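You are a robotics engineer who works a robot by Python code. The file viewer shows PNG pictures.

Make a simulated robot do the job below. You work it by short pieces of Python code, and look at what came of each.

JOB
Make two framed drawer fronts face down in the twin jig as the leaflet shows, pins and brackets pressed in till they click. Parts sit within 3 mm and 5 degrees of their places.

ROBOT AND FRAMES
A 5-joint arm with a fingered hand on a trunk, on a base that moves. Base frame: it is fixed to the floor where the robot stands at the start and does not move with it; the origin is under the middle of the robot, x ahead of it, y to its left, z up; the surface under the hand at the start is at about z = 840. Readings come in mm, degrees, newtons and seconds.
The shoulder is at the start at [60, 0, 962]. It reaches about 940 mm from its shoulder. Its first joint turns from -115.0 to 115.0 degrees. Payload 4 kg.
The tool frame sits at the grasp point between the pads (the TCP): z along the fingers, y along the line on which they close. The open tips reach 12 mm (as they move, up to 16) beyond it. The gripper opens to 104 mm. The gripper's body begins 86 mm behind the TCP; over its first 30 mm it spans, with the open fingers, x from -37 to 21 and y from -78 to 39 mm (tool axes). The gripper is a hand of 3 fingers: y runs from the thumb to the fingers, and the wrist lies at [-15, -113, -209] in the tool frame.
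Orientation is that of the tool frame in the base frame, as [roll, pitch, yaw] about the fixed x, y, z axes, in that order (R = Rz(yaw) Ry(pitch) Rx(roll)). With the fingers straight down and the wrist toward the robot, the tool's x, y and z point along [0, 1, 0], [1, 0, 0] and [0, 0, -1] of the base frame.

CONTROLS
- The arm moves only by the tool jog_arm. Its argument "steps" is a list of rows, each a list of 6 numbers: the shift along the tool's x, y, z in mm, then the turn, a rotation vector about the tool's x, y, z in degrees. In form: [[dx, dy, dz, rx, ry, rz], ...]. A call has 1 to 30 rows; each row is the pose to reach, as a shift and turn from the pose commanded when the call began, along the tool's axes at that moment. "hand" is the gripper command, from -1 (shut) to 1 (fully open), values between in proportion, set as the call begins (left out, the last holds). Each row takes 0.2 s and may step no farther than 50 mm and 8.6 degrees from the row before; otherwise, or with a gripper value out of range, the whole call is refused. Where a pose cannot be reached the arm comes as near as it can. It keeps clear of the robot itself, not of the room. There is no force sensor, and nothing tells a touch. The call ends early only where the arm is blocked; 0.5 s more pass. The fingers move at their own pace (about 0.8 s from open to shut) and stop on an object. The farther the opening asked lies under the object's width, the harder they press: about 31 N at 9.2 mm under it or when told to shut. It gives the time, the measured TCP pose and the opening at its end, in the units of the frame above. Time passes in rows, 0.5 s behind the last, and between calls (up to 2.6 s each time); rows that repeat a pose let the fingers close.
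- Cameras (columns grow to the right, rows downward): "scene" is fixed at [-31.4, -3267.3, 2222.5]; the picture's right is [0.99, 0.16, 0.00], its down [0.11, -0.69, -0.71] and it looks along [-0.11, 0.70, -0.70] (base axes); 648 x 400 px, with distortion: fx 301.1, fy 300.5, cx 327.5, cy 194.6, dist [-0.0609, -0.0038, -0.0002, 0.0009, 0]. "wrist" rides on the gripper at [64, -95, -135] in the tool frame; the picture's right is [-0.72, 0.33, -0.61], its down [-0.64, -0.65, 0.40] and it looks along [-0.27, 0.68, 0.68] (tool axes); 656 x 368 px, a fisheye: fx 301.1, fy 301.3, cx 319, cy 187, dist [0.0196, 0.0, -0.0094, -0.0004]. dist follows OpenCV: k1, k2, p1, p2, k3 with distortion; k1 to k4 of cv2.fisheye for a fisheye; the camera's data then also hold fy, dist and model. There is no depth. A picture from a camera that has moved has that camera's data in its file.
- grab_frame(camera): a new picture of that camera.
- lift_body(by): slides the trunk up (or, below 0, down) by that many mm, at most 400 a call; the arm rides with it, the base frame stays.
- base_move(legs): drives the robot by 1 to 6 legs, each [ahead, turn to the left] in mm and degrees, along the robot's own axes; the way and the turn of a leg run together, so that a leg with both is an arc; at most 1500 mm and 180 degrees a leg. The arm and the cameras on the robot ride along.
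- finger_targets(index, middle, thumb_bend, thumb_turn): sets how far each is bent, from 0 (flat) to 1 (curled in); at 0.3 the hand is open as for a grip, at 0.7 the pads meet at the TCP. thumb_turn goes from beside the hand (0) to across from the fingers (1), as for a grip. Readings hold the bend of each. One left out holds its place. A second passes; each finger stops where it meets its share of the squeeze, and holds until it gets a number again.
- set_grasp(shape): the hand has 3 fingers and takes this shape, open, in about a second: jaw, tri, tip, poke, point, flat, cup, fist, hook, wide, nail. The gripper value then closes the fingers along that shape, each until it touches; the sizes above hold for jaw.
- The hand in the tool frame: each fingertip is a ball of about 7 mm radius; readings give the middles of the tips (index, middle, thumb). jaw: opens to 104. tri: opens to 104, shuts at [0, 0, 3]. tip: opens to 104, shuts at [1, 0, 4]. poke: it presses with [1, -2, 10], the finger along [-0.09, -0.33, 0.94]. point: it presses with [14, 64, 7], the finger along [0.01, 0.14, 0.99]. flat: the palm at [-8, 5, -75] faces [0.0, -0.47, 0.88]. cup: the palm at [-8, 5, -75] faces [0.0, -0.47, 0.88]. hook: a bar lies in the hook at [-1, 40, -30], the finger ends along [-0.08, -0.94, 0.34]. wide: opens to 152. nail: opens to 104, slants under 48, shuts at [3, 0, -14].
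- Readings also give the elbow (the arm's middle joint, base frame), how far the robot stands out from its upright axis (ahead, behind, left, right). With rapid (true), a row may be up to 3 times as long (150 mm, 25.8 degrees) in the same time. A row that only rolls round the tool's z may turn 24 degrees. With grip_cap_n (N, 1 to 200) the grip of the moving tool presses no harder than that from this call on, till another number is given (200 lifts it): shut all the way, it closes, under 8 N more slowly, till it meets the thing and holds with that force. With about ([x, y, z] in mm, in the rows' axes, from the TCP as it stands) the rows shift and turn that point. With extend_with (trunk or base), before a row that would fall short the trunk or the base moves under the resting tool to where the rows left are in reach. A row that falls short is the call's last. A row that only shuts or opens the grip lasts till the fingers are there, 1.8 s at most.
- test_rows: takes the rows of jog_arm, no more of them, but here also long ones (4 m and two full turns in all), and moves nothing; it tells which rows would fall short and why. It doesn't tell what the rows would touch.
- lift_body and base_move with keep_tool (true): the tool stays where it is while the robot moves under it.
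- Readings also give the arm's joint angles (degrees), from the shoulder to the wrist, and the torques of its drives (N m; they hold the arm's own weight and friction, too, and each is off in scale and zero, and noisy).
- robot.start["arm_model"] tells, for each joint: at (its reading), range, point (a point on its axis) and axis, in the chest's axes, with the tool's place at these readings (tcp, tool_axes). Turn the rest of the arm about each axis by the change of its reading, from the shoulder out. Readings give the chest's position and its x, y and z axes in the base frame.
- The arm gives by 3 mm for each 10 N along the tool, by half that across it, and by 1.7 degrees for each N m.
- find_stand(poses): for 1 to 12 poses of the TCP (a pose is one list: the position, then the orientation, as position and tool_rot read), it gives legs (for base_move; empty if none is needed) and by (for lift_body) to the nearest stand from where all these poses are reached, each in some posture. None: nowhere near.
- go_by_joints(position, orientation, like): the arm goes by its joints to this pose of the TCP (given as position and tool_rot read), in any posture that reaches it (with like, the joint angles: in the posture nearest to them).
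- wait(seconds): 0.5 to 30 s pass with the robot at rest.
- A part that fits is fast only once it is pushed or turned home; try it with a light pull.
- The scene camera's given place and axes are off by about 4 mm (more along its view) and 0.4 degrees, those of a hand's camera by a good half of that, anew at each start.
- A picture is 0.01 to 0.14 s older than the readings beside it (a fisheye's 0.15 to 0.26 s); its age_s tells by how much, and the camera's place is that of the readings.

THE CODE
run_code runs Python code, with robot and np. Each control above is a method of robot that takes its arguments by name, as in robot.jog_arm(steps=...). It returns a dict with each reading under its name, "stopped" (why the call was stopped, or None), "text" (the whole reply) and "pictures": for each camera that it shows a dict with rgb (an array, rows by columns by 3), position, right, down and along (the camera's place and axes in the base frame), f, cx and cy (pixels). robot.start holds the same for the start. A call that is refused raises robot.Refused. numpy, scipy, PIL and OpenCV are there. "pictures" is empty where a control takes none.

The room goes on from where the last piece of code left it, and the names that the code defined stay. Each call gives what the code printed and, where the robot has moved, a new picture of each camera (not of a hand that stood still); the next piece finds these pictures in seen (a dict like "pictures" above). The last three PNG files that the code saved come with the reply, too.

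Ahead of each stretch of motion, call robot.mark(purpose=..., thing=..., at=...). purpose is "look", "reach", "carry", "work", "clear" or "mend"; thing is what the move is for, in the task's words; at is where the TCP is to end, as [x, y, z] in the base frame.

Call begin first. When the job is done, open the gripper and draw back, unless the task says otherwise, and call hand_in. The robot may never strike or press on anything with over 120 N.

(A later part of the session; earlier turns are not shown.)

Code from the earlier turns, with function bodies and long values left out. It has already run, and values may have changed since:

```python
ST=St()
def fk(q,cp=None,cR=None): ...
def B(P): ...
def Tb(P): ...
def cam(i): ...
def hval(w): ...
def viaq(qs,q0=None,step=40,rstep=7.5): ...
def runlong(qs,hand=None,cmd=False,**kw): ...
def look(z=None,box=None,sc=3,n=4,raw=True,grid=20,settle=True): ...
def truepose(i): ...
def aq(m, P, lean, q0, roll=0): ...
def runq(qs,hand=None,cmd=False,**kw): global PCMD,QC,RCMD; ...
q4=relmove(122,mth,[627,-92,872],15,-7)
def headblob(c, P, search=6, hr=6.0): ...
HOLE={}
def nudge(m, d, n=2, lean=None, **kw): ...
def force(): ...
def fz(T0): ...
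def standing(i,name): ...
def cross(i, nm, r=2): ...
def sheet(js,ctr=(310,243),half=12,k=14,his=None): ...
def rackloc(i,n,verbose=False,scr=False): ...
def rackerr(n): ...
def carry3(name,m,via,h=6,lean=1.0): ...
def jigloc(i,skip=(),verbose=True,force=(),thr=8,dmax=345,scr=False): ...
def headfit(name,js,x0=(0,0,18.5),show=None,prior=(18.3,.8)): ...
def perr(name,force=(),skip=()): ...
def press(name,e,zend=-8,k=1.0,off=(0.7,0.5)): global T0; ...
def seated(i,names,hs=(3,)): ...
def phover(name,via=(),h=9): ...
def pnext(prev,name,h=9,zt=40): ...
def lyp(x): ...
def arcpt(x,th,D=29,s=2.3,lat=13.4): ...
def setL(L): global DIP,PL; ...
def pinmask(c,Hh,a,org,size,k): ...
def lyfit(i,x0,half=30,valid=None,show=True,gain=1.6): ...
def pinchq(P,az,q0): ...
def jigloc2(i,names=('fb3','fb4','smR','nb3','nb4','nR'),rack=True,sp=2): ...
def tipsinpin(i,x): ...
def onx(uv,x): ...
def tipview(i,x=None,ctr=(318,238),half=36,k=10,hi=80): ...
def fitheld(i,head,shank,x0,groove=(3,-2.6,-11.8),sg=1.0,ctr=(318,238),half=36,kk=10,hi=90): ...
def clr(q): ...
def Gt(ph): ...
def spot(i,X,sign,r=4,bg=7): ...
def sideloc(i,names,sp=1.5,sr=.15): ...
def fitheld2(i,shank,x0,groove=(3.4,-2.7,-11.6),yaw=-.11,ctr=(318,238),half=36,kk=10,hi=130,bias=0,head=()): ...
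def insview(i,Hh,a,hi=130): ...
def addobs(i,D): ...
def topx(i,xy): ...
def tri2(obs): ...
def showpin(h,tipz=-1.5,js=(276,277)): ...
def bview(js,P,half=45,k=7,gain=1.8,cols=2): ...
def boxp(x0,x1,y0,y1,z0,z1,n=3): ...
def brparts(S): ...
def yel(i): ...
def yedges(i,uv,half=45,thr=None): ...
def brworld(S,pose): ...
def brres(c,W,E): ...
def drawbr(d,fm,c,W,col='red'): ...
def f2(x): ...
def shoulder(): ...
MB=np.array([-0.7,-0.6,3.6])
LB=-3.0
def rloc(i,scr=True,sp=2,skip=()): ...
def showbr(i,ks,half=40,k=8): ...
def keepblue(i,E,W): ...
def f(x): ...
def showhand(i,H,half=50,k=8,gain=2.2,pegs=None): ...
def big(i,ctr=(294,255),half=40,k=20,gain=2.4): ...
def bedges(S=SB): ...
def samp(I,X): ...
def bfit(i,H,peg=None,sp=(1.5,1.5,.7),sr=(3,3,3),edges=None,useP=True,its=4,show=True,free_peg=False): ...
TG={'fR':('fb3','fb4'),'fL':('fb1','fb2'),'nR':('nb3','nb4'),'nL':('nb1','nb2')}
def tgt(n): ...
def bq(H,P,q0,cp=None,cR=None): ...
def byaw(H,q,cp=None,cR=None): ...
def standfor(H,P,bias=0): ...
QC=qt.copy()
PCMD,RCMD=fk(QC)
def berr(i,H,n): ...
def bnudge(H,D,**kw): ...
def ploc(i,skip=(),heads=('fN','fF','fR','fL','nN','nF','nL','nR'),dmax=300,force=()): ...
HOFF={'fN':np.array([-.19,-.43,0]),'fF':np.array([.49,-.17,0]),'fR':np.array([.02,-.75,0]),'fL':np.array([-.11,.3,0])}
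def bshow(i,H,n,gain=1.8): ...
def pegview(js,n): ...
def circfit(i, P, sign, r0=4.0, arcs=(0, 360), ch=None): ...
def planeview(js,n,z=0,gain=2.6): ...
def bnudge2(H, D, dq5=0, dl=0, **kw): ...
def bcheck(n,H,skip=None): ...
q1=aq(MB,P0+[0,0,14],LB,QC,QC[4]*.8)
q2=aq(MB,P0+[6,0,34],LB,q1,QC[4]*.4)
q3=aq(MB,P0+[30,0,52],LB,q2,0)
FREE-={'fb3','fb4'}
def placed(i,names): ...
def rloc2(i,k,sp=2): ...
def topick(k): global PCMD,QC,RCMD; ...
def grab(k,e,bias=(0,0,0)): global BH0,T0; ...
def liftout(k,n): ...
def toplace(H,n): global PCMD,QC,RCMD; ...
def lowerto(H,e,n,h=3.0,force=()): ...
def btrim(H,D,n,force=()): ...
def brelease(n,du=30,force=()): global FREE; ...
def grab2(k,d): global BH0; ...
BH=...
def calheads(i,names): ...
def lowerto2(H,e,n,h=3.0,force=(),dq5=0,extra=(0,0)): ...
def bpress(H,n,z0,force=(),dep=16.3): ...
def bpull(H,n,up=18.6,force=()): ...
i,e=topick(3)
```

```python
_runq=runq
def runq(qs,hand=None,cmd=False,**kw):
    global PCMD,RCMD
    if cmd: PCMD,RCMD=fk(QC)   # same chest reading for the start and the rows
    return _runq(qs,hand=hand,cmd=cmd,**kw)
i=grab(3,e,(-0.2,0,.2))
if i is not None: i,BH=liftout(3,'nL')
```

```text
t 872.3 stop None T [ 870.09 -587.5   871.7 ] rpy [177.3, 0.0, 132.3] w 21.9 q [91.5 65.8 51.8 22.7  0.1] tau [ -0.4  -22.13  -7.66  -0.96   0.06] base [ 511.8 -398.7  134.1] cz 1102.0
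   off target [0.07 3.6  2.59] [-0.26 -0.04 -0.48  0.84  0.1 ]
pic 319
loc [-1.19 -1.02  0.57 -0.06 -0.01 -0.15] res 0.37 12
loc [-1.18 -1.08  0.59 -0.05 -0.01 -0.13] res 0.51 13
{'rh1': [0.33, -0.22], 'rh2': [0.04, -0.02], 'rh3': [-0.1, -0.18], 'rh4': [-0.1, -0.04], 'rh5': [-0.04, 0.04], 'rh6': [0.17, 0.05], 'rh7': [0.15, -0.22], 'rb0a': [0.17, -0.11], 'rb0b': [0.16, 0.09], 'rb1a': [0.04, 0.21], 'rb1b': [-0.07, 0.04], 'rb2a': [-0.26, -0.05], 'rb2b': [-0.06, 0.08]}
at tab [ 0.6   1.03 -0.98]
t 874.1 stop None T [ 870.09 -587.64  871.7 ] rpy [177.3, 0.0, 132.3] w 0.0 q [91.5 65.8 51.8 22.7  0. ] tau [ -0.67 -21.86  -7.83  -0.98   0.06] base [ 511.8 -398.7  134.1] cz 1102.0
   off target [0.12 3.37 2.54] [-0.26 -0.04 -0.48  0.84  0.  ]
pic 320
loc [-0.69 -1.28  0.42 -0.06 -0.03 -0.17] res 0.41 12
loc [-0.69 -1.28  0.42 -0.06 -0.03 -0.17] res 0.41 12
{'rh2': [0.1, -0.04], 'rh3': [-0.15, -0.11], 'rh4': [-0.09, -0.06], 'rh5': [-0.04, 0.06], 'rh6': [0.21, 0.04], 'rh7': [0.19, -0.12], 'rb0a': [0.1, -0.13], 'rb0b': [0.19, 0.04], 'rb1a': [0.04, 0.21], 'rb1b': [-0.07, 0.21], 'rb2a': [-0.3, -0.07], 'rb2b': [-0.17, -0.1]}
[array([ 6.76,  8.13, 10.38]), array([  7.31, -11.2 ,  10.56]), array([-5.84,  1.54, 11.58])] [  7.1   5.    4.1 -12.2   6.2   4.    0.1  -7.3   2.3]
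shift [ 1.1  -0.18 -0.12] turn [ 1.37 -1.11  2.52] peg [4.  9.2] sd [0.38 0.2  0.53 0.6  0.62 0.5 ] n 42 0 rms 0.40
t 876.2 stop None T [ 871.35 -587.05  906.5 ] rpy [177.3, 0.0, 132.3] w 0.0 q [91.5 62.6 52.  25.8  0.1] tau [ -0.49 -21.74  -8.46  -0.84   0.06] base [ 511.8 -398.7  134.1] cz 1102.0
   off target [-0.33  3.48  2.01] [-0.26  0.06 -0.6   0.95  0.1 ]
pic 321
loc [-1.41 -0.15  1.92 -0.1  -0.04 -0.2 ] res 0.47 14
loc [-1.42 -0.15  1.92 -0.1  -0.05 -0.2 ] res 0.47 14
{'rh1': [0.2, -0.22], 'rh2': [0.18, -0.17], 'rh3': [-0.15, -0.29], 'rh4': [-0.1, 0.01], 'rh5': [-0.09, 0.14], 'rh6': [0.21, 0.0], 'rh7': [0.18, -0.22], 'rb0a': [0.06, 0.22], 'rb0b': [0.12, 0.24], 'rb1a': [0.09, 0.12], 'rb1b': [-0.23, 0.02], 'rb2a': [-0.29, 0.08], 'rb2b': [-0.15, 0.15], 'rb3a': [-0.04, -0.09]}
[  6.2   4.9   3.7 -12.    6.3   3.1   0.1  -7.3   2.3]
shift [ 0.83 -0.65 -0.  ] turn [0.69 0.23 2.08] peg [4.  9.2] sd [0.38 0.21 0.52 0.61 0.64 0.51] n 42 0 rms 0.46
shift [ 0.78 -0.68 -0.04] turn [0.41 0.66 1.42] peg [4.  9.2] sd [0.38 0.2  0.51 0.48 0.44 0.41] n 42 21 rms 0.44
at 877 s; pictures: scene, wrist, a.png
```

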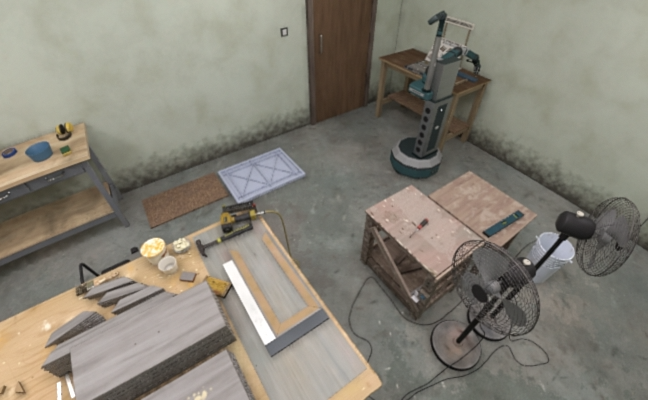

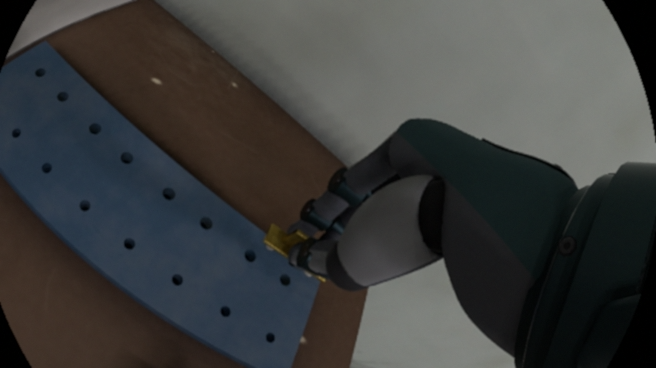

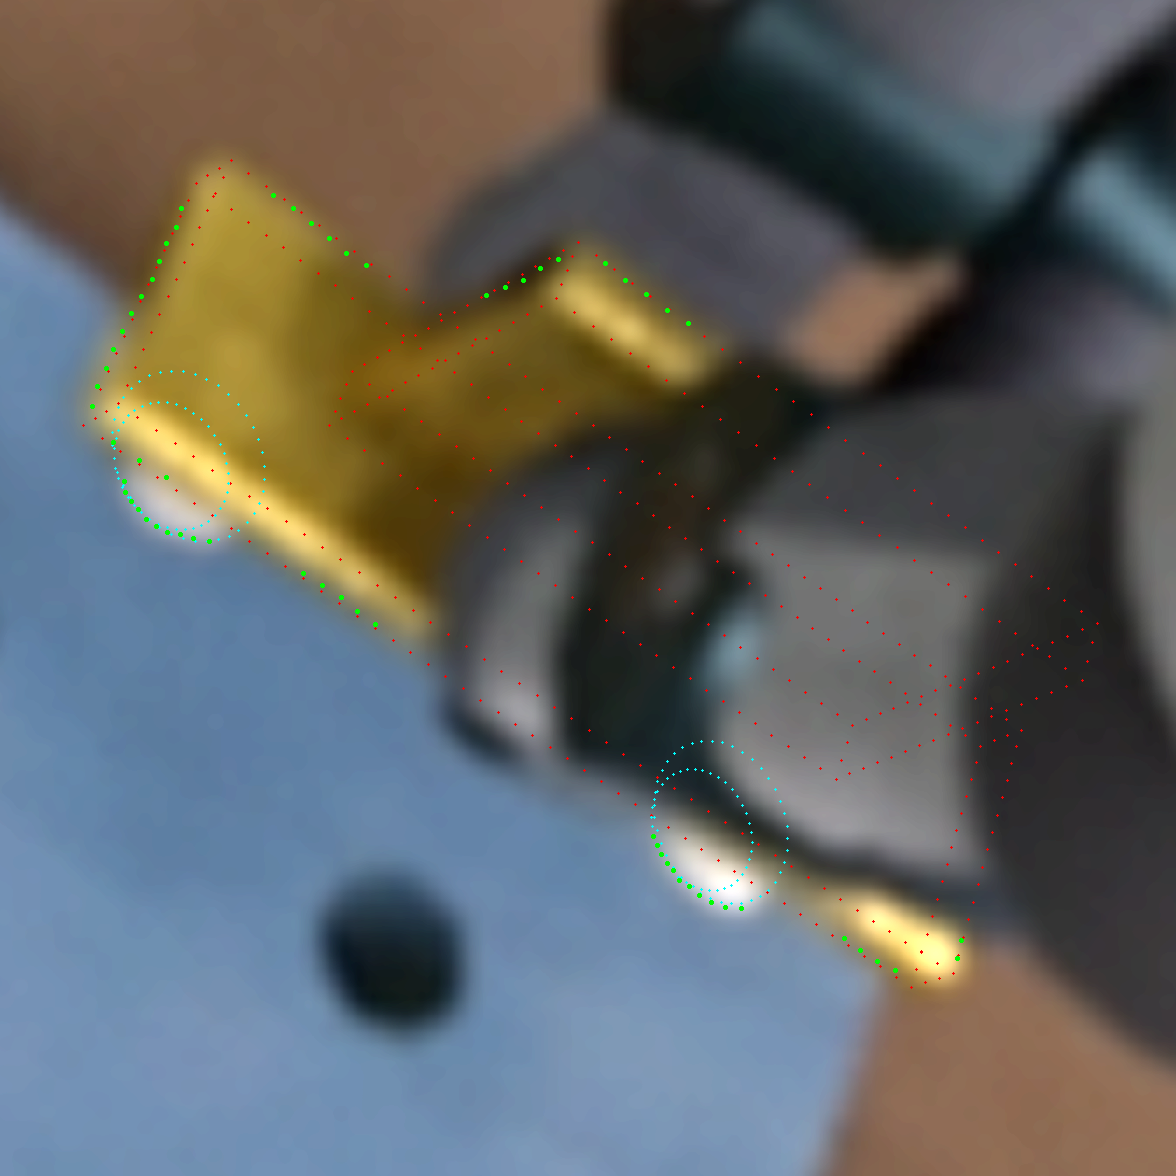

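```python
i,e=toplace(BH,'nL')
```

```text
565.634511878082
t 879.1 stop None T [ 536.51 -596.36  935.9 ] rpy [176.6, 0.5, 131.0] w 0.0 q [ 93.6  12.4 137.4 -10.3  -0.8] tau [-0.54 -9.01 -5.92 -0.9   0.03] base [ 511.8 -398.7  134.1] cz 1102.0
   off target [0.75 1.99 4.23] [-0.27 -0.58 -0.25  0.83 -0.08]
t 882.5 stop None T [536.73 -29.67 935.9 ] rpy [176.7, 0.6, 131.1] w 0.0 q [ 93.6  12.5 137.2 -10.   -0.9] tau [-0.63 -9.42 -5.58 -0.92  0.05] base [120.    3.2 133.9] cz 1101.4
planned [ 91.08 -76.06  90.  ] got [ 90.8  -76.7   89.99] clear 52.883989040666165
pic 322
loc [-0.48  0.6  -2.61  0.05 -0.02 -0.15] res 0.23 3
loc [-0.48  0.59 -2.61  0.05 -0.02 -0.15] res 0.23 3
loc [-1.13  0.88 -1.76 -0.03 -0.03 -0.19] res 0.36 4
loc [-1.13  0.88 -1.76 -0.03 -0.03 -0.19] res 0.36 4
{'nL': [0.54, -0.15]} ['hnb1', 'hnb2', 'hsmL', 'pnL']
pegs [array([-1.53, -0.93, 40.94]), array([-1.62, -0.93, 41.01])] yaw -0.01 up [0.08 0.12] origin [-1.56 -0.91 50.18]
at 883 s; pictures: scene, wrist, a.png
```

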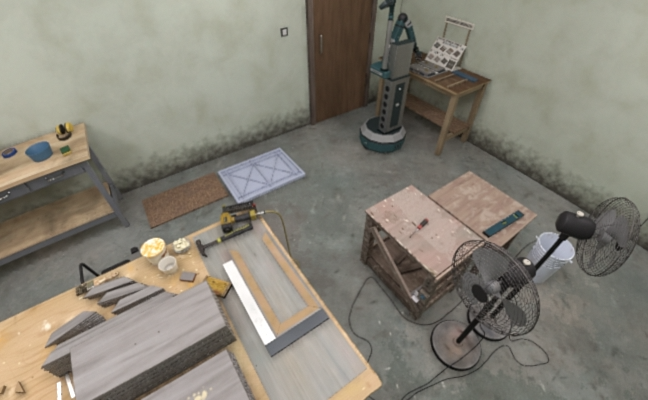

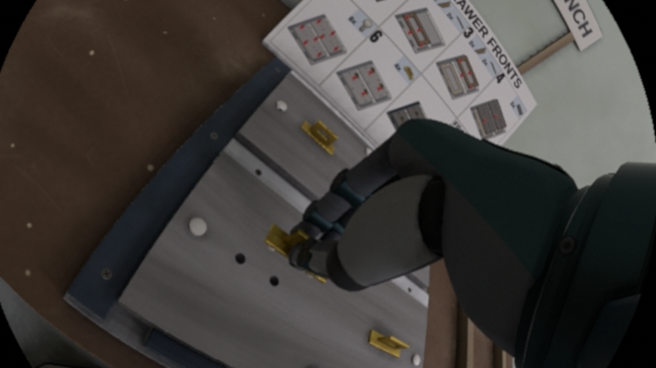

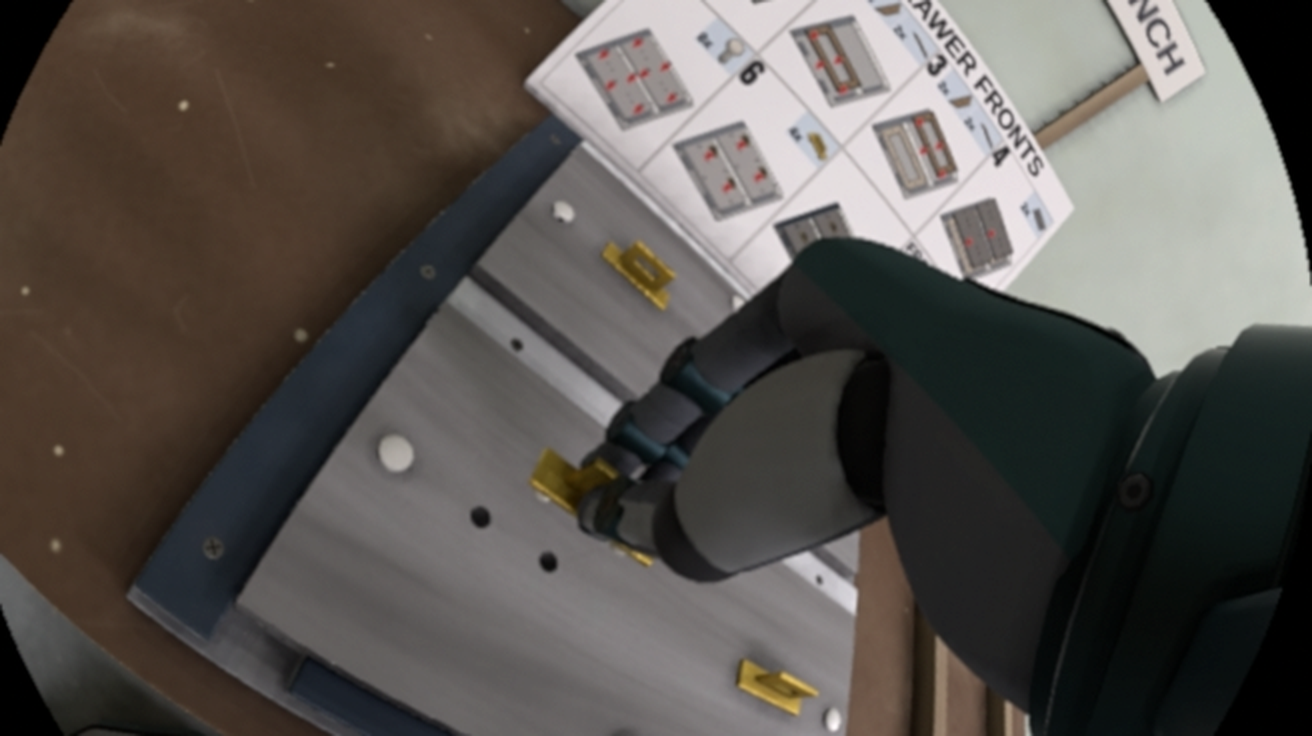

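```python
FO=('snL',)
jigloc(i,force=FO); c=cam(i); b=headblob(c,HOLE['nL']+[0,0,2.2],3,6.5); HOFF['nL']=np.r_[b[1]-HOLE['nL'][:2],0]; ploc(i,force=FO); e=berr(i,BH,'nL')
i,e=lowerto2(BH,e,'nL',force=FO,extra=(-.2,0))
```

```text
loc [-0.29  0.5  -2.97  0.09 -0.04 -0.13] res 0.21 4
loc [-0.27  0.52 -2.99  0.09 -0.04 -0.14] res 0.2 4
{'nb1': [0.15, -0.1], 'nb2': [-0.03, -0.04], 'smL': [-0.19, 0.16], 'snL': [106.1, 273.3]}
loc [-0.34  0.5  -2.89  0.08 -0.04 -0.13] res 0.22 4
loc [-0.31  0.53 -2.91  0.08 -0.03 -0.14] res 0.21 4
loc [-0.29  0.52 -2.91  0.08 -0.03 -0.14] res 0.2 5
loc [-0.29  0.52 -2.91  0.08 -0.03 -0.14] res 0.2 5
{'nL': [0.65, -0.53]} ['hnb1', 'hnb2', 'hsmL', 'hsnL', 'pnL']
pegs [array([-0.91, -1.46, 39.86]), array([-0.97, -1.46, 39.89])] yaw 0.05 up [-0.01  0.04] origin [-0.94 -1.46 49.07]
yaw change 0.15361186332605647
t 884.4 stop None T [538.7  -29.21 899.6 ] rpy [176.7, 0.5, 131.1] w 0.0 q [ 93.5  18.9 137.3 -16.5  -0.8] tau [ -0.5  -10.18  -4.62  -0.99   0.05] base [120.1   3.1 133.9] cz 1101.4
   off target [0.9  1.59 4.34] [-0.22 -0.72 -0.26  1.18 -0.08]
pic 323
loc [ 1.43  0.19 -0.13 -0.01  0.01 -0.24] res 0.08 2
loc [ 1.48  0.2  -0.18 -0.01  0.01 -0.24] res 0.08 2
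loc [ 1.07  0.17 -1.02  0.06 -0.14 -0.26] res 0.25 3
loc [ 1.06  0.17 -1.02  0.06 -0.14 -0.26] res 0.25 3
{'nL': [0.82, -0.65]} ['hsmL', 'hsnL', 'pnL']
pegs [array([ 0.64, -1.02,  3.56]), array([ 0.59, -1.02,  3.62])] yaw 0.06 up [0.08 0.1 ] origin [ 0.63 -1.   12.79]
shift [ 0.63 -0.66 -0.36] turn [ 0.62  0.85 -0.12] peg [4.  9.2] sd [0.48 0.27 0.66 0.59 0.64 0.52] n 42 0 rms 0.33
pegs [array([ 0.99, -1.45,  3.38]), array([ 0.87, -1.44,  3.09])] yaw -0.07 up [ 0.93 -0.52] origin [ 1.08 -1.53 12.44]
at 885 s; pictures: scene, wrist, b.png, a.png
```

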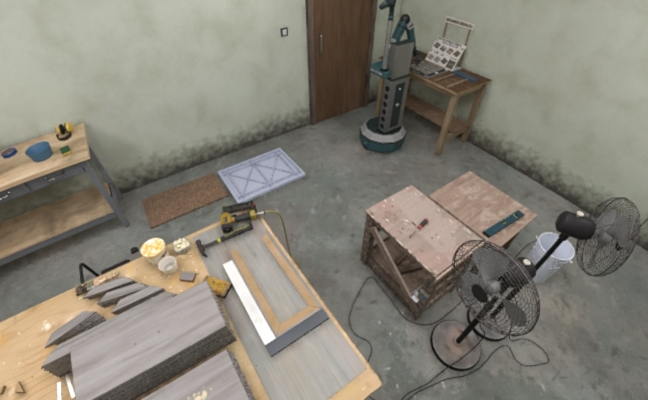

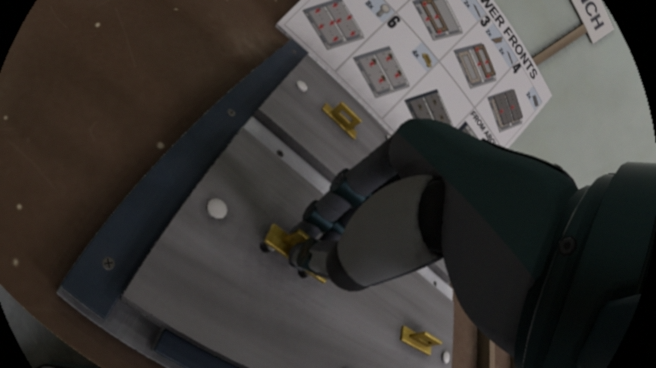

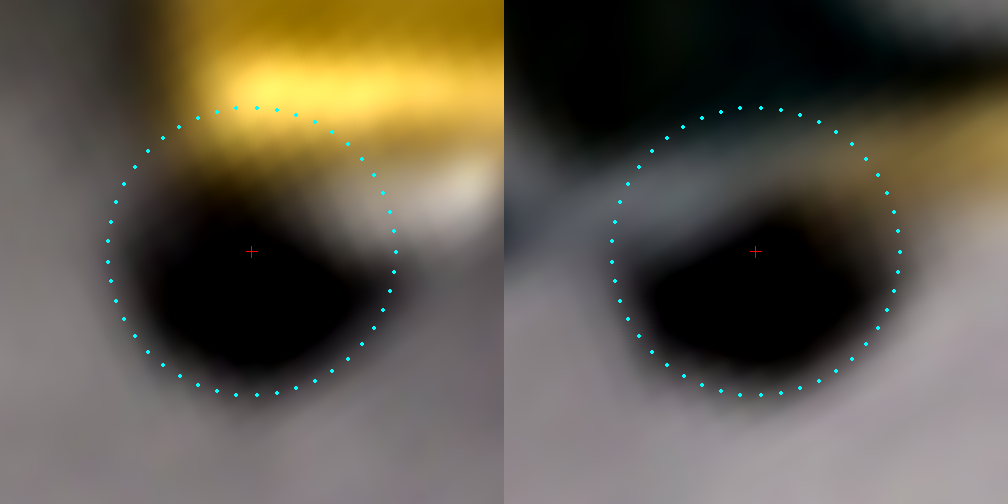

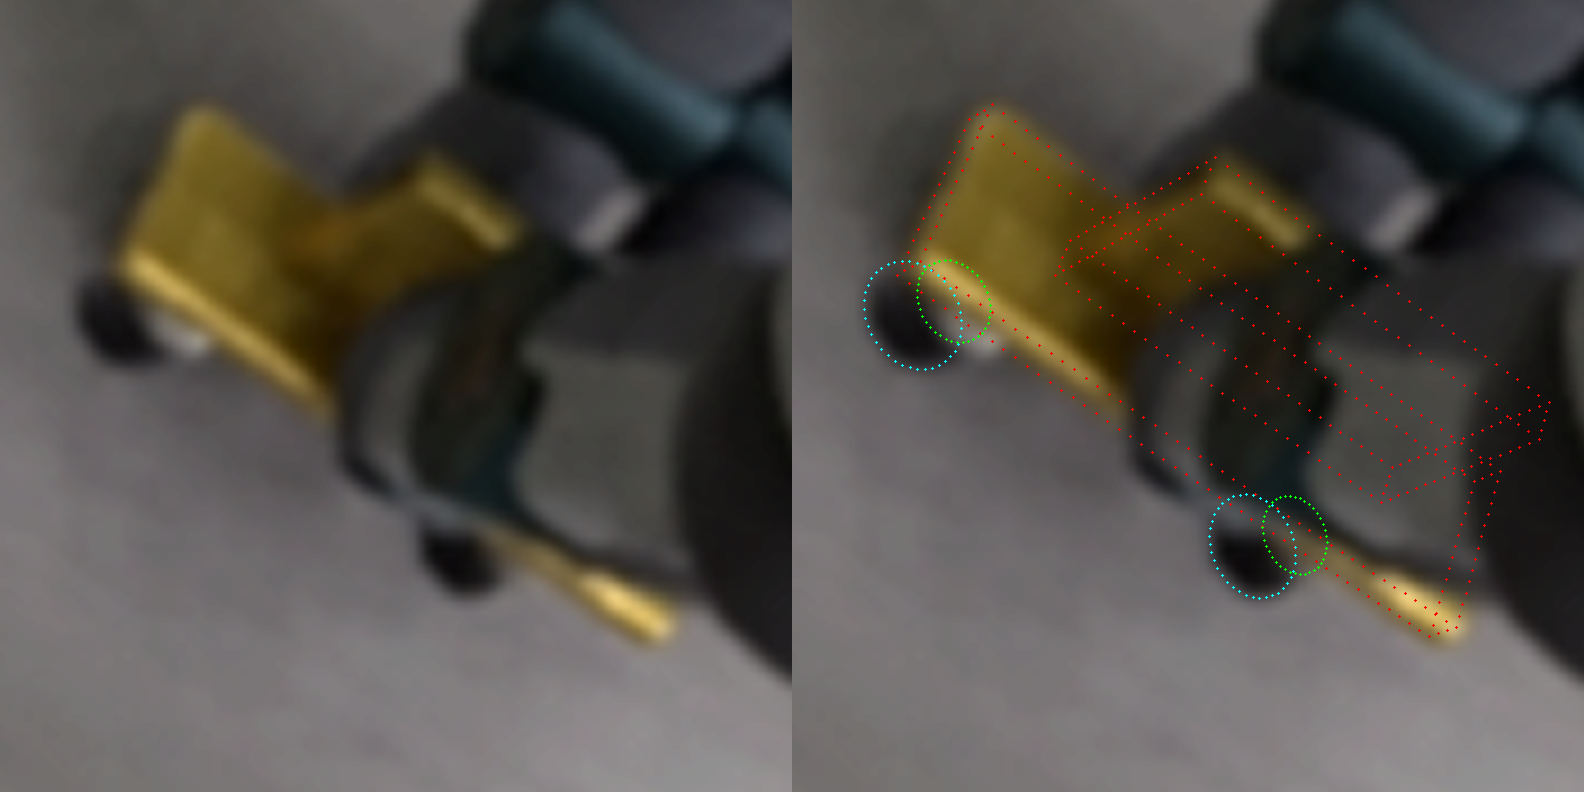

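```python
T0=ST.tau.copy()
i,e,H2=btrim(BH,[(.1,1.0,-1.5),(.2,1.4,-3.2)],'nL',FO)
```

```text
t 885.6 stop None T [539.18 -28.42 893.9 ] rpy [176.8, 0.5, 131.3] w 0.0 q [ 93.3  19.7 137.1 -17.1  -0.8] tau [ -0.39 -10.45  -5.    -0.93   0.11] base [120.1   3.1 133.9] cz 1101.4
   off target [1.79 1.71 3.63] [-0.24 -0.52 -0.42  1.14 -0.08]
pic 324
loc [ 0.15  0.92 -0.63 -0.    0.03 -0.21] res 0.08 2
loc [ 0.21  0.93 -0.68 -0.    0.03 -0.2 ] res 0.08 2
loc [-0.23  0.8  -1.66  0.1  -0.13 -0.24] res 0.24 3
loc [-0.24  0.8  -1.67  0.1  -0.13 -0.24] res 0.24 3
{'nL': [0.88, -0.6]} ['hsmL', 'hsnL', 'pnL']
pegs [array([ 1.73,  1.02, -0.44]), array([ 1.83,  1.02, -0.42])] yaw 0.32 up [0.08 0.05] origin [1.79 1.03 8.77]
shift [ 0.47 -0.54 -0.12] turn [ 0.72  0.96 -0.11] peg [4.  9.2] sd [0.48 0.27 0.66 0.59 0.64 0.52] n 42 0 rms 0.32
pegs [array([ 1.87,  0.74, -0.36]), array([ 1.91,  0.75, -0.73])] yaw 0.20 up [ 1.04 -0.67] origin [2.06 0.64 8.65]
force [-0.7  0.1  0.9]
at 886 s; pictures: scene, wrist, b.png, a.png
```

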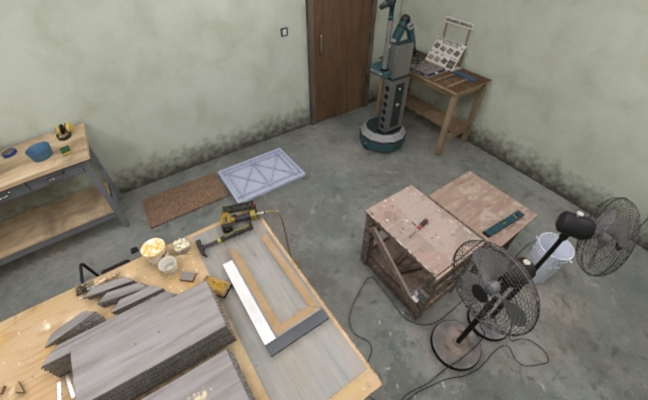

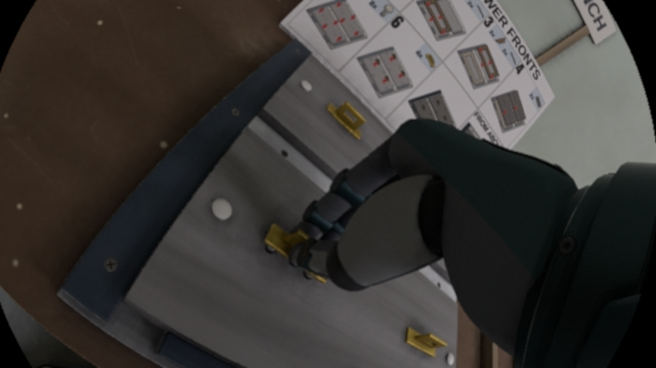

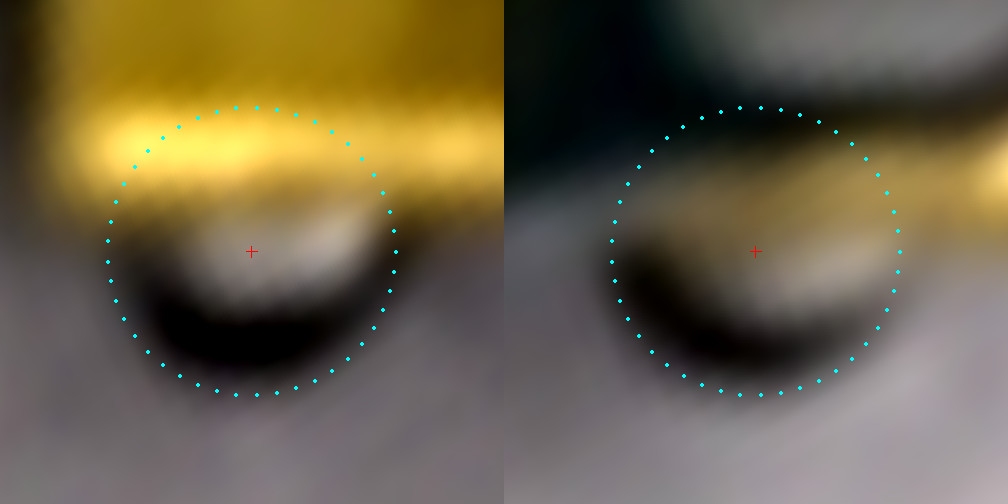

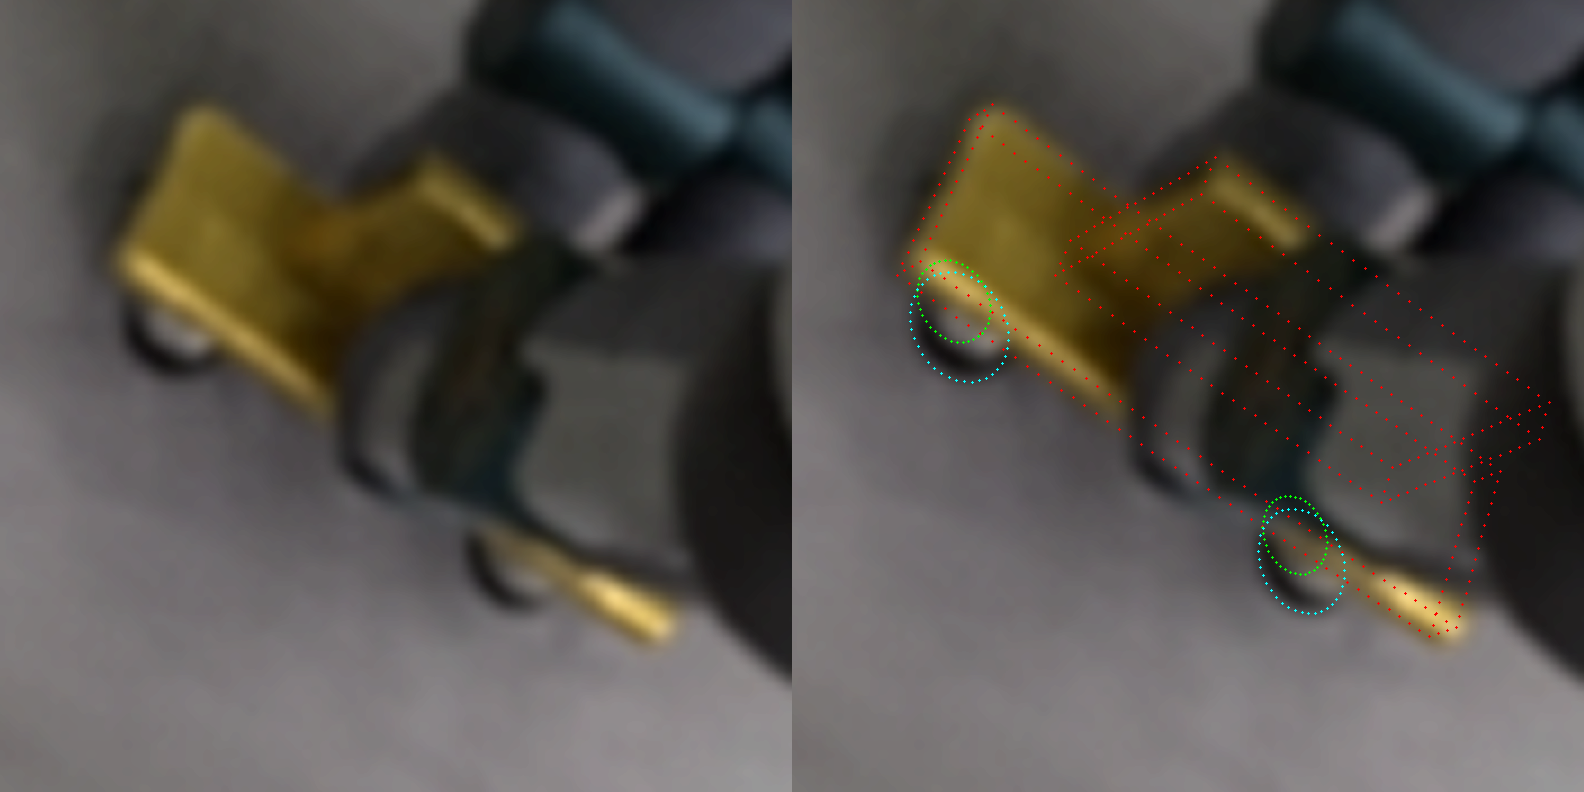

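```python
i,e,H2=btrim(BH,[(-.3,-.4,-.9),(-.4,-.5,-2.3),(-.4,-.5,-3.8),(-.4,-.5,-5.4)],'nL',FO)
```

```text
t 887.3 stop None T [538.4  -27.94 890.1 ] rpy [176.8, 0.6, 131.2] w 0.0 q [ 93.4  20.5 137.2 -18.   -0.9] tau [ -0.81 -10.13  -4.18  -0.84   0.09] base [120.1   3.1 133.9] cz 1101.4
   off target [1.5  1.41 4.2 ] [-0.2  -0.66 -0.36  1.22 -0.18]
pic 325
loc [ 0.48  1.03 -2.37 -0.02  0.06 -0.27] res 0.1 2
loc [ 0.45  1.03 -2.35 -0.02  0.06 -0.28] res 0.1 2
loc [ 0.15  1.02 -3.    0.03 -0.06 -0.3 ] res 0.18 3
loc [ 0.15  1.02 -3.01  0.04 -0.06 -0.3 ] res 0.19 3
{'nL': [0.76, -0.62]} ['hsmL', 'hsnL', 'pnL']
pegs [array([ 1.26,  0.12, -5.14]), array([ 1.33,  0.12, -5.1 ])] yaw 0.27 up [0.01 0.07] origin [1.29 0.13 4.08]
shift [ 0.69 -0.76 -0.31] turn [-0.06  0.22 -0.21] peg [4.  9.2] sd [0.47 0.27 0.65 0.58 0.63 0.51] n 42 0 rms 0.28
pegs [array([ 1.93, -0.66, -5.47]), array([ 1.88, -0.66, -5.39])] yaw 0.05 up [0.23 0.13] origin [ 1.94 -0.64  3.77]
force [-0.2 -0.6  1.1]
at 888 s; pictures: scene, wrist, b.png, a.png
```

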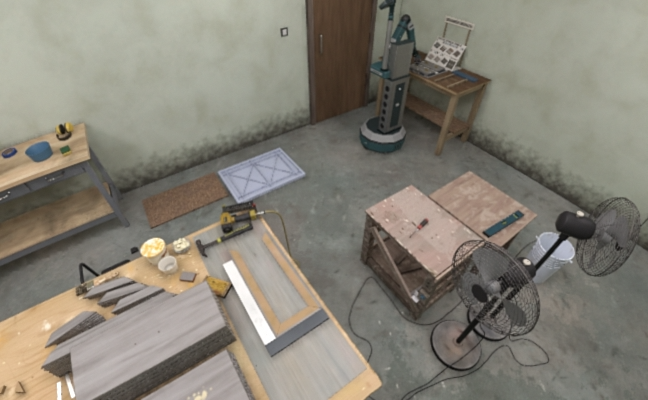

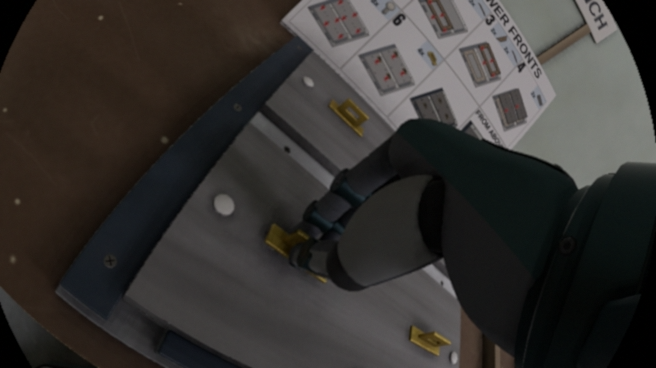

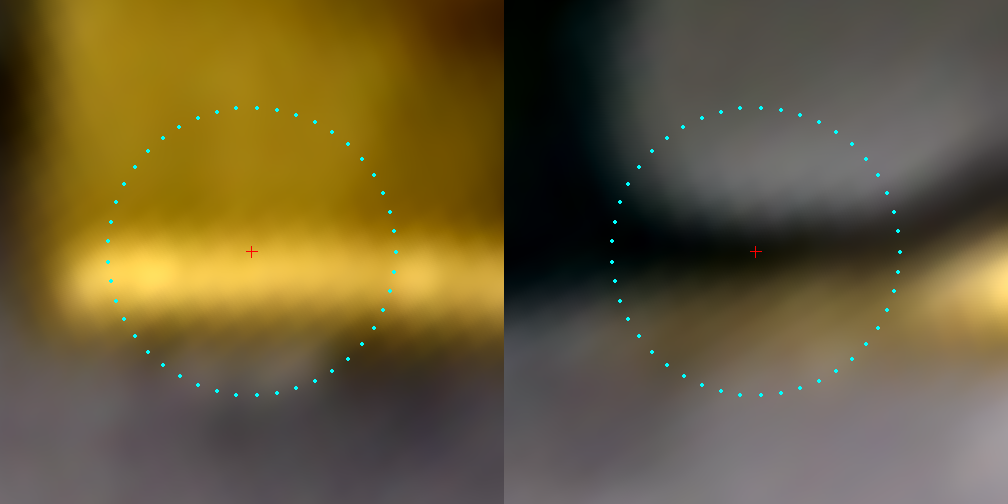

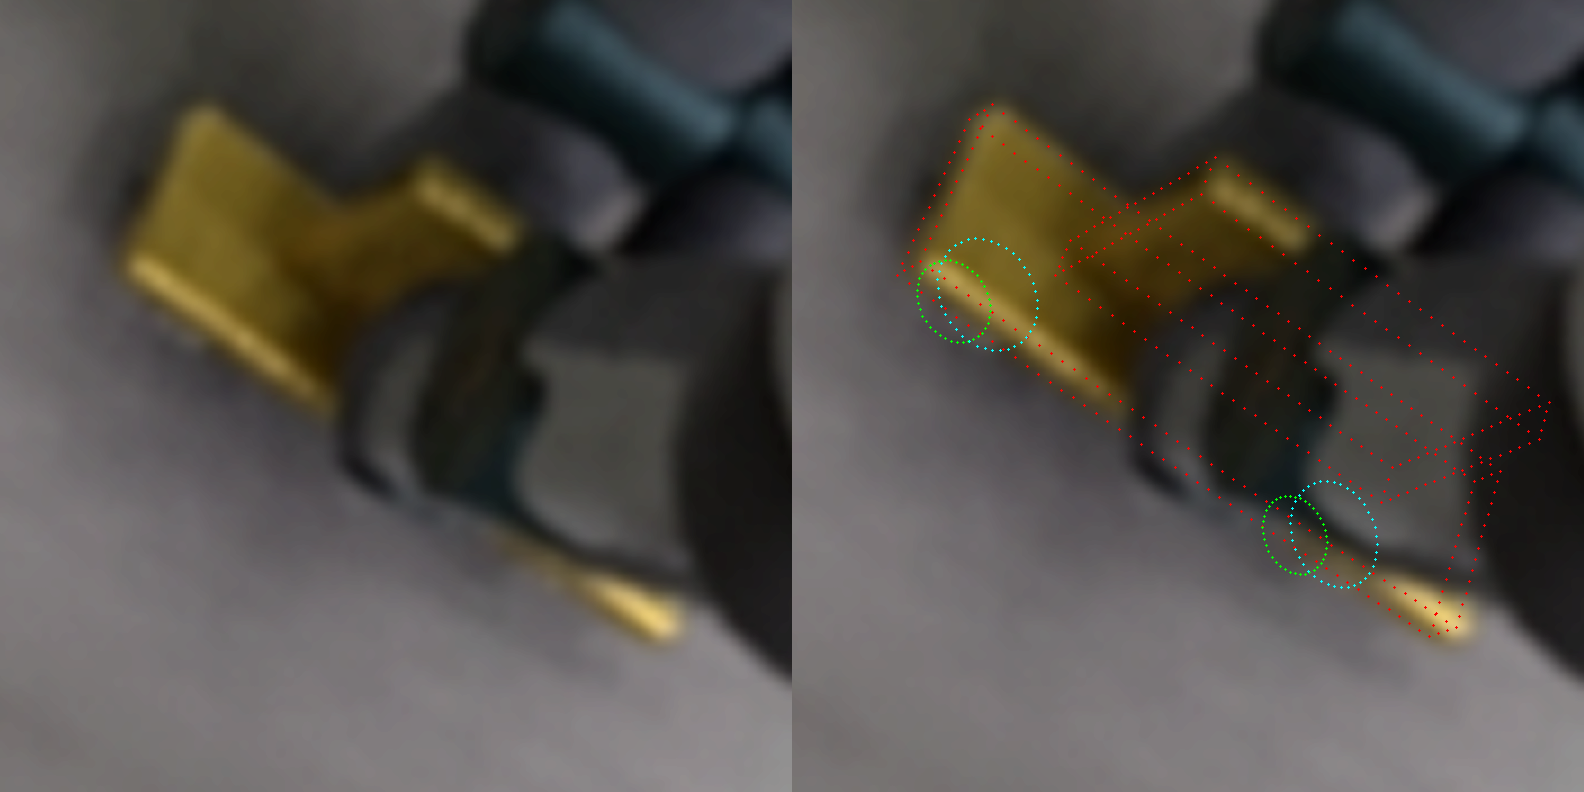

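```python
i=bpress(BH,'nL',4.0,force=FO,dep=12.8)
F=fz(T0); p,R=truepose(i); z=Tb(p+R@BH[0])[2]-tgt('nL')[2]
if z<-1: i=bpull(BH,'nL',up=14.3,force=FO)
```

```text
yaw change -0.09352982647759844
t 889.3 stop None T [539.4  -28.77 883.9 ] rpy [175.9, 0.6, 131.3] w 0.0 q [ 93.4  22.1 137.4 -20.6  -0.9] tau [-0.73  0.92  4.58  3.01 -0.19] base [120.1   3.1 133.9] cz 1101.8
   off target [ 3.31  2.98 15.55] [-0.3  -2.22 -0.28  1.9  -0.18]
pic 326
loc [ 0.68  1.77 -1.27 -0.01  0.05 -0.22] res 0.09 2
loc [ 0.67  1.91 -1.3  -0.01  0.05 -0.26] res 0.09 2
loc [ 0.28  1.99 -2.21  0.05 -0.11 -0.28] res 0.32 3
loc [ 0.28  1.99 -2.22  0.05 -0.11 -0.28] res 0.32 3
{'nL': [0.8, -0.7]} ['hsmL', 'hsnL', 'pnL']
pegs [array([  1.48,  -0.33, -11.78]), array([  1.57,  -0.33, -11.69])] yaw 0.30 up [-0.78  0.15] origin [ 1.4  -0.3  -2.54]
press [ 4.8 -0.5 23.2]
yaw change 0.0939271716285239
t 890.9 stop None T [539.97 -28.76 884.9 ] rpy [176.7, 0.7, 131.2] w 0.0 q [ 93.4  21.3 137.3 -18.8  -0.9] tau [ -0.53 -11.9   -5.35  -1.21   0.1 ] base [120.1   3.  133.9] cz 1100.4
   off target [2.12 1.18 0.96] [-0.2  -0.54 -0.22  1.06 -0.18]
pic 327
loc [ 0.82  0.3  -0.86 -0.02  0.03 -0.29] res 0.09 2
loc [ 0.79  0.3  -0.85 -0.02  0.03 -0.3 ] res 0.09 2
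loc [ 0.7   0.39 -0.97 -0.03 -0.01 -0.29] res 0.16 3
loc [ 0.7   0.39 -0.97 -0.03 -0.01 -0.29] res 0.16 3
{'nL': [0.64, -0.62]} ['hsmL', 'hsnL', 'pnL']
pegs [array([ 0.58, -0.09, -9.96]), array([ 0.66, -0.09, -9.97])] yaw 0.30 up [ 0.23 -0.01] origin [ 0.66 -0.09 -0.77]
pull [ 0.4  0.  -3. ]
at 891 s; pictures: scene, wrist, a.png
```

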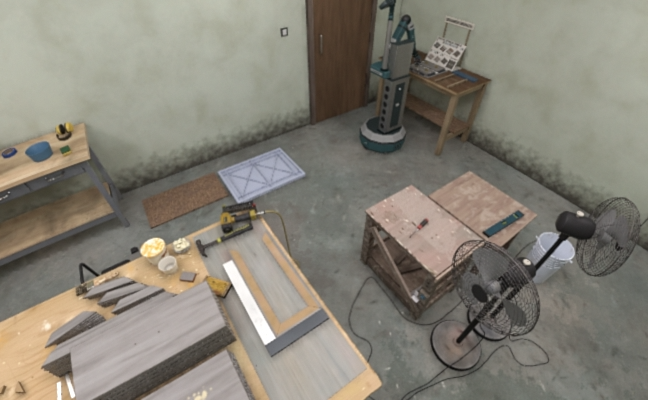

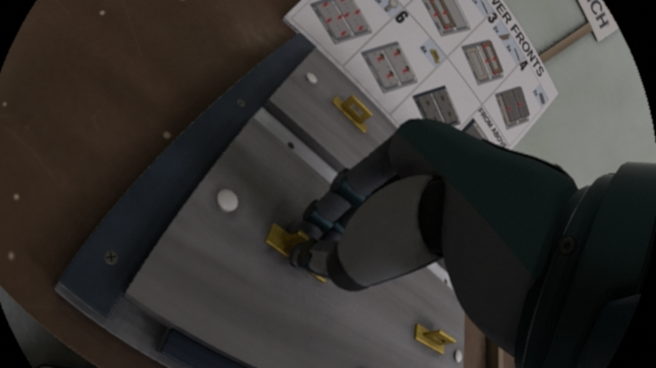

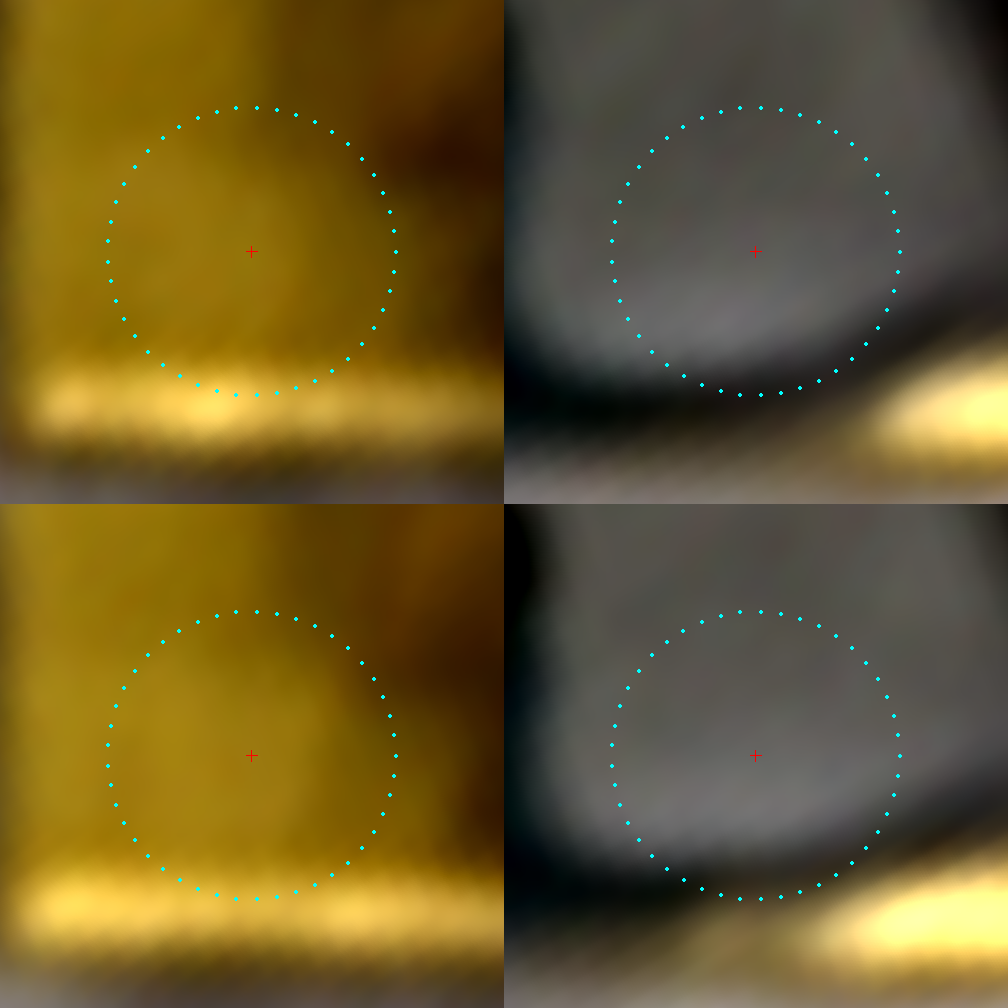

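```python
bnudge2(BH,[(0.1,0,1.6)]*2); F=fz(T0)
i=look(None,raw=False,n=6); F2=fz(T0); ploc(i,skip=TG['nL'],force=FO); berr(i,BH,'nL'); print('pull',F,F2); planeview([i-1,i],'nL')
```

```text
yaw change 0.0008285361673163738
t 891.9 stop None T [539.39 -28.21 887.1 ] rpy [176.6, 0.7, 131.2] w 0.0 q [ 93.4  21.1 137.2 -18.7  -0.9] tau [ -1.05 -12.7   -6.09  -1.36   0.17] base [120.1   3.1 133.9] cz 1100.7
   off target [1.54 1.37 3.37] [-0.2  -0.46 -0.32  0.87 -0.18]
pic 328
loc [ 0.92  1.44 -0.49  0.    0.03 -0.23] res 0.08 2
loc [ 0.9   1.45 -0.48  0.    0.03 -0.24] res 0.08 2
loc [-0.04  1.23 -2.74  0.24 -0.36 -0.32] res 1.41 3
loc [-0.05  1.24 -2.75  0.24 -0.36 -0.32] res 1.42 3
{'nL': [1.65, -0.35]} ['hsmL', 'hsnL', 'pnL']
pegs [array([  1.52,   0.08, -10.33]), array([  1.53,   0.08, -10.25])] yaw 0.16 up [-0.26  0.15] origin [ 1.49  0.1  -1.09]
pull [ 0.4 -1.2 -4.6] [-1.  -0.8 -2.8]
at 892 s; pictures: scene, wrist, a.png
```

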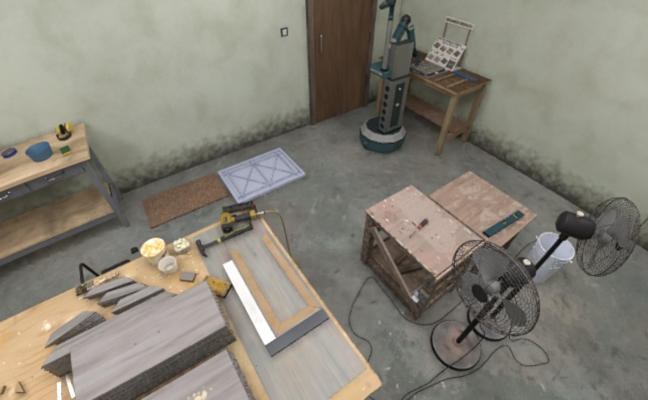

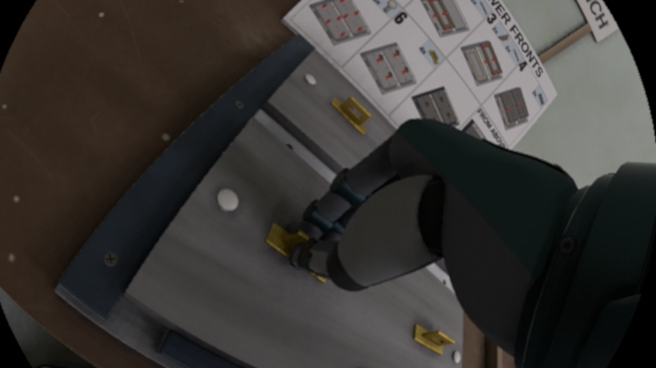

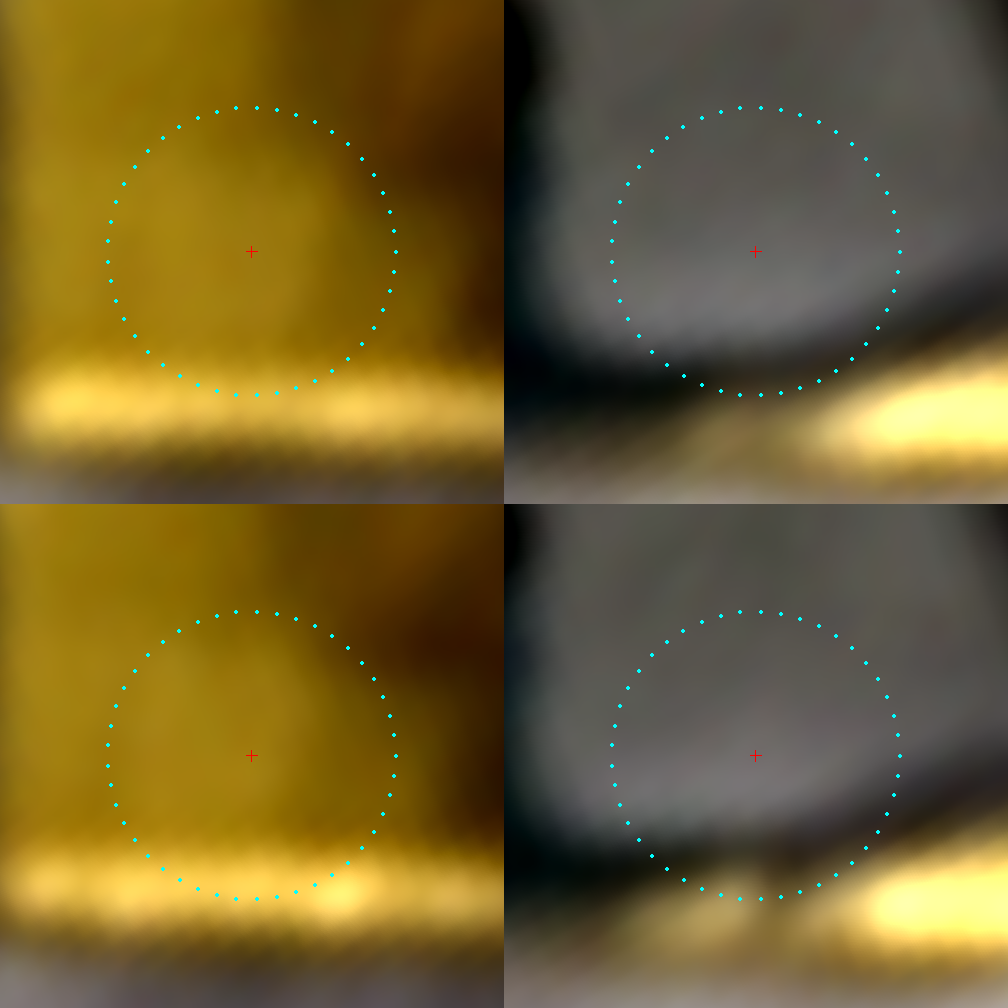

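```python
bnudge2(BH,[(-.2,0,-2),(-.5,0,-4)]); print(fz(T0))
Pend=np.array([500,-215,1010.])
robot.mark(purpose='clear',thing='bracket',at=[float(x) for x in B(Pend)])
nudge(MB,[[0,0,0]]*2,hand=hval(24))
p0,R0=fk(QC); P0=Tb(p0+R0@MB)
q1=aq(MB,P0+[0,0,14],LB,QC,QC[4]*.8); q2=aq(MB,P0+[-1,-4,40],LB,q1,QC[4]*.4); q3=aq(MB,P0+[-16,-70,95],0,q2,0); q4=aq(MB,Pend,4,q3,0); print(q4)
runlong(viaq([q1,q2],QC,step=25)[:-1]+viaq([q3,q4],q2,step=42),cmd=True)
FREE-=set(TG['nL'])
i=look(None,raw=True,n=8)
```

```text
yaw change -0.004032112694104806
t 893.0 stop None T [538.26 -28.23 884.9 ] rpy [176.6, 0.5, 131.3] w 0.0 q [ 93.3  21.5 137.3 -19.2  -0.8] tau [-1.3  -9.13 -3.28 -0.35  0.09] base [120.1   3.1 133.9] cz 1100.8
   off target [1.36 2.04 4.84] [-0.31 -0.75 -0.27  1.11 -0.08]
[ 1.  -1.6  2.8]
t 894.5 stop None T [537.6 -26.9 883.2] rpy [176.6, 0.5, 131.2] w 26.5 q [ 93.3  21.5 137.3 -19.2  -0.9] tau [ -0.64 -10.86  -4.42  -0.92   0.07] base [120.1   3.1 133.9] cz 1100.7
   off target [1.3  2.35 4.7 ] [-0.31 -0.75 -0.27  1.11 -0.18]
Traceback (most recent call last):
  File "code451", line 6, in <module>
    q1=aq(MB,P0+[0,0,14],LB,QC,QC[4]*.8); q2=aq(MB,P0+[-1,-4,40],LB,q1,QC[4]*.4); q3=aq(MB,P0+[-16,-70,95],0,q2,0); q4=aq(MB,Pend,4,q3,0); print(q4)
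                                                                                                                       ~~^^^^^^^^^^^^^^^^
  File "code133", line 9, in aq
    r=least_squares(f,np.clip(q0[:4],RNG[:4,0]+.01,RNG[:4,1]-.01),bounds=(RNG[:4,0],RNG[:4,1])); assert r.cost<.2,(r.cost,r.x); return np.r_[r.x,roll]
                                                                                                        ^^^^^^^^^
AssertionError: (np.float64(1036.8142496079008), array([112.  ,   4.6 , 126.66,  15.73]))
at 895 s; pictures: scene, wrist
```

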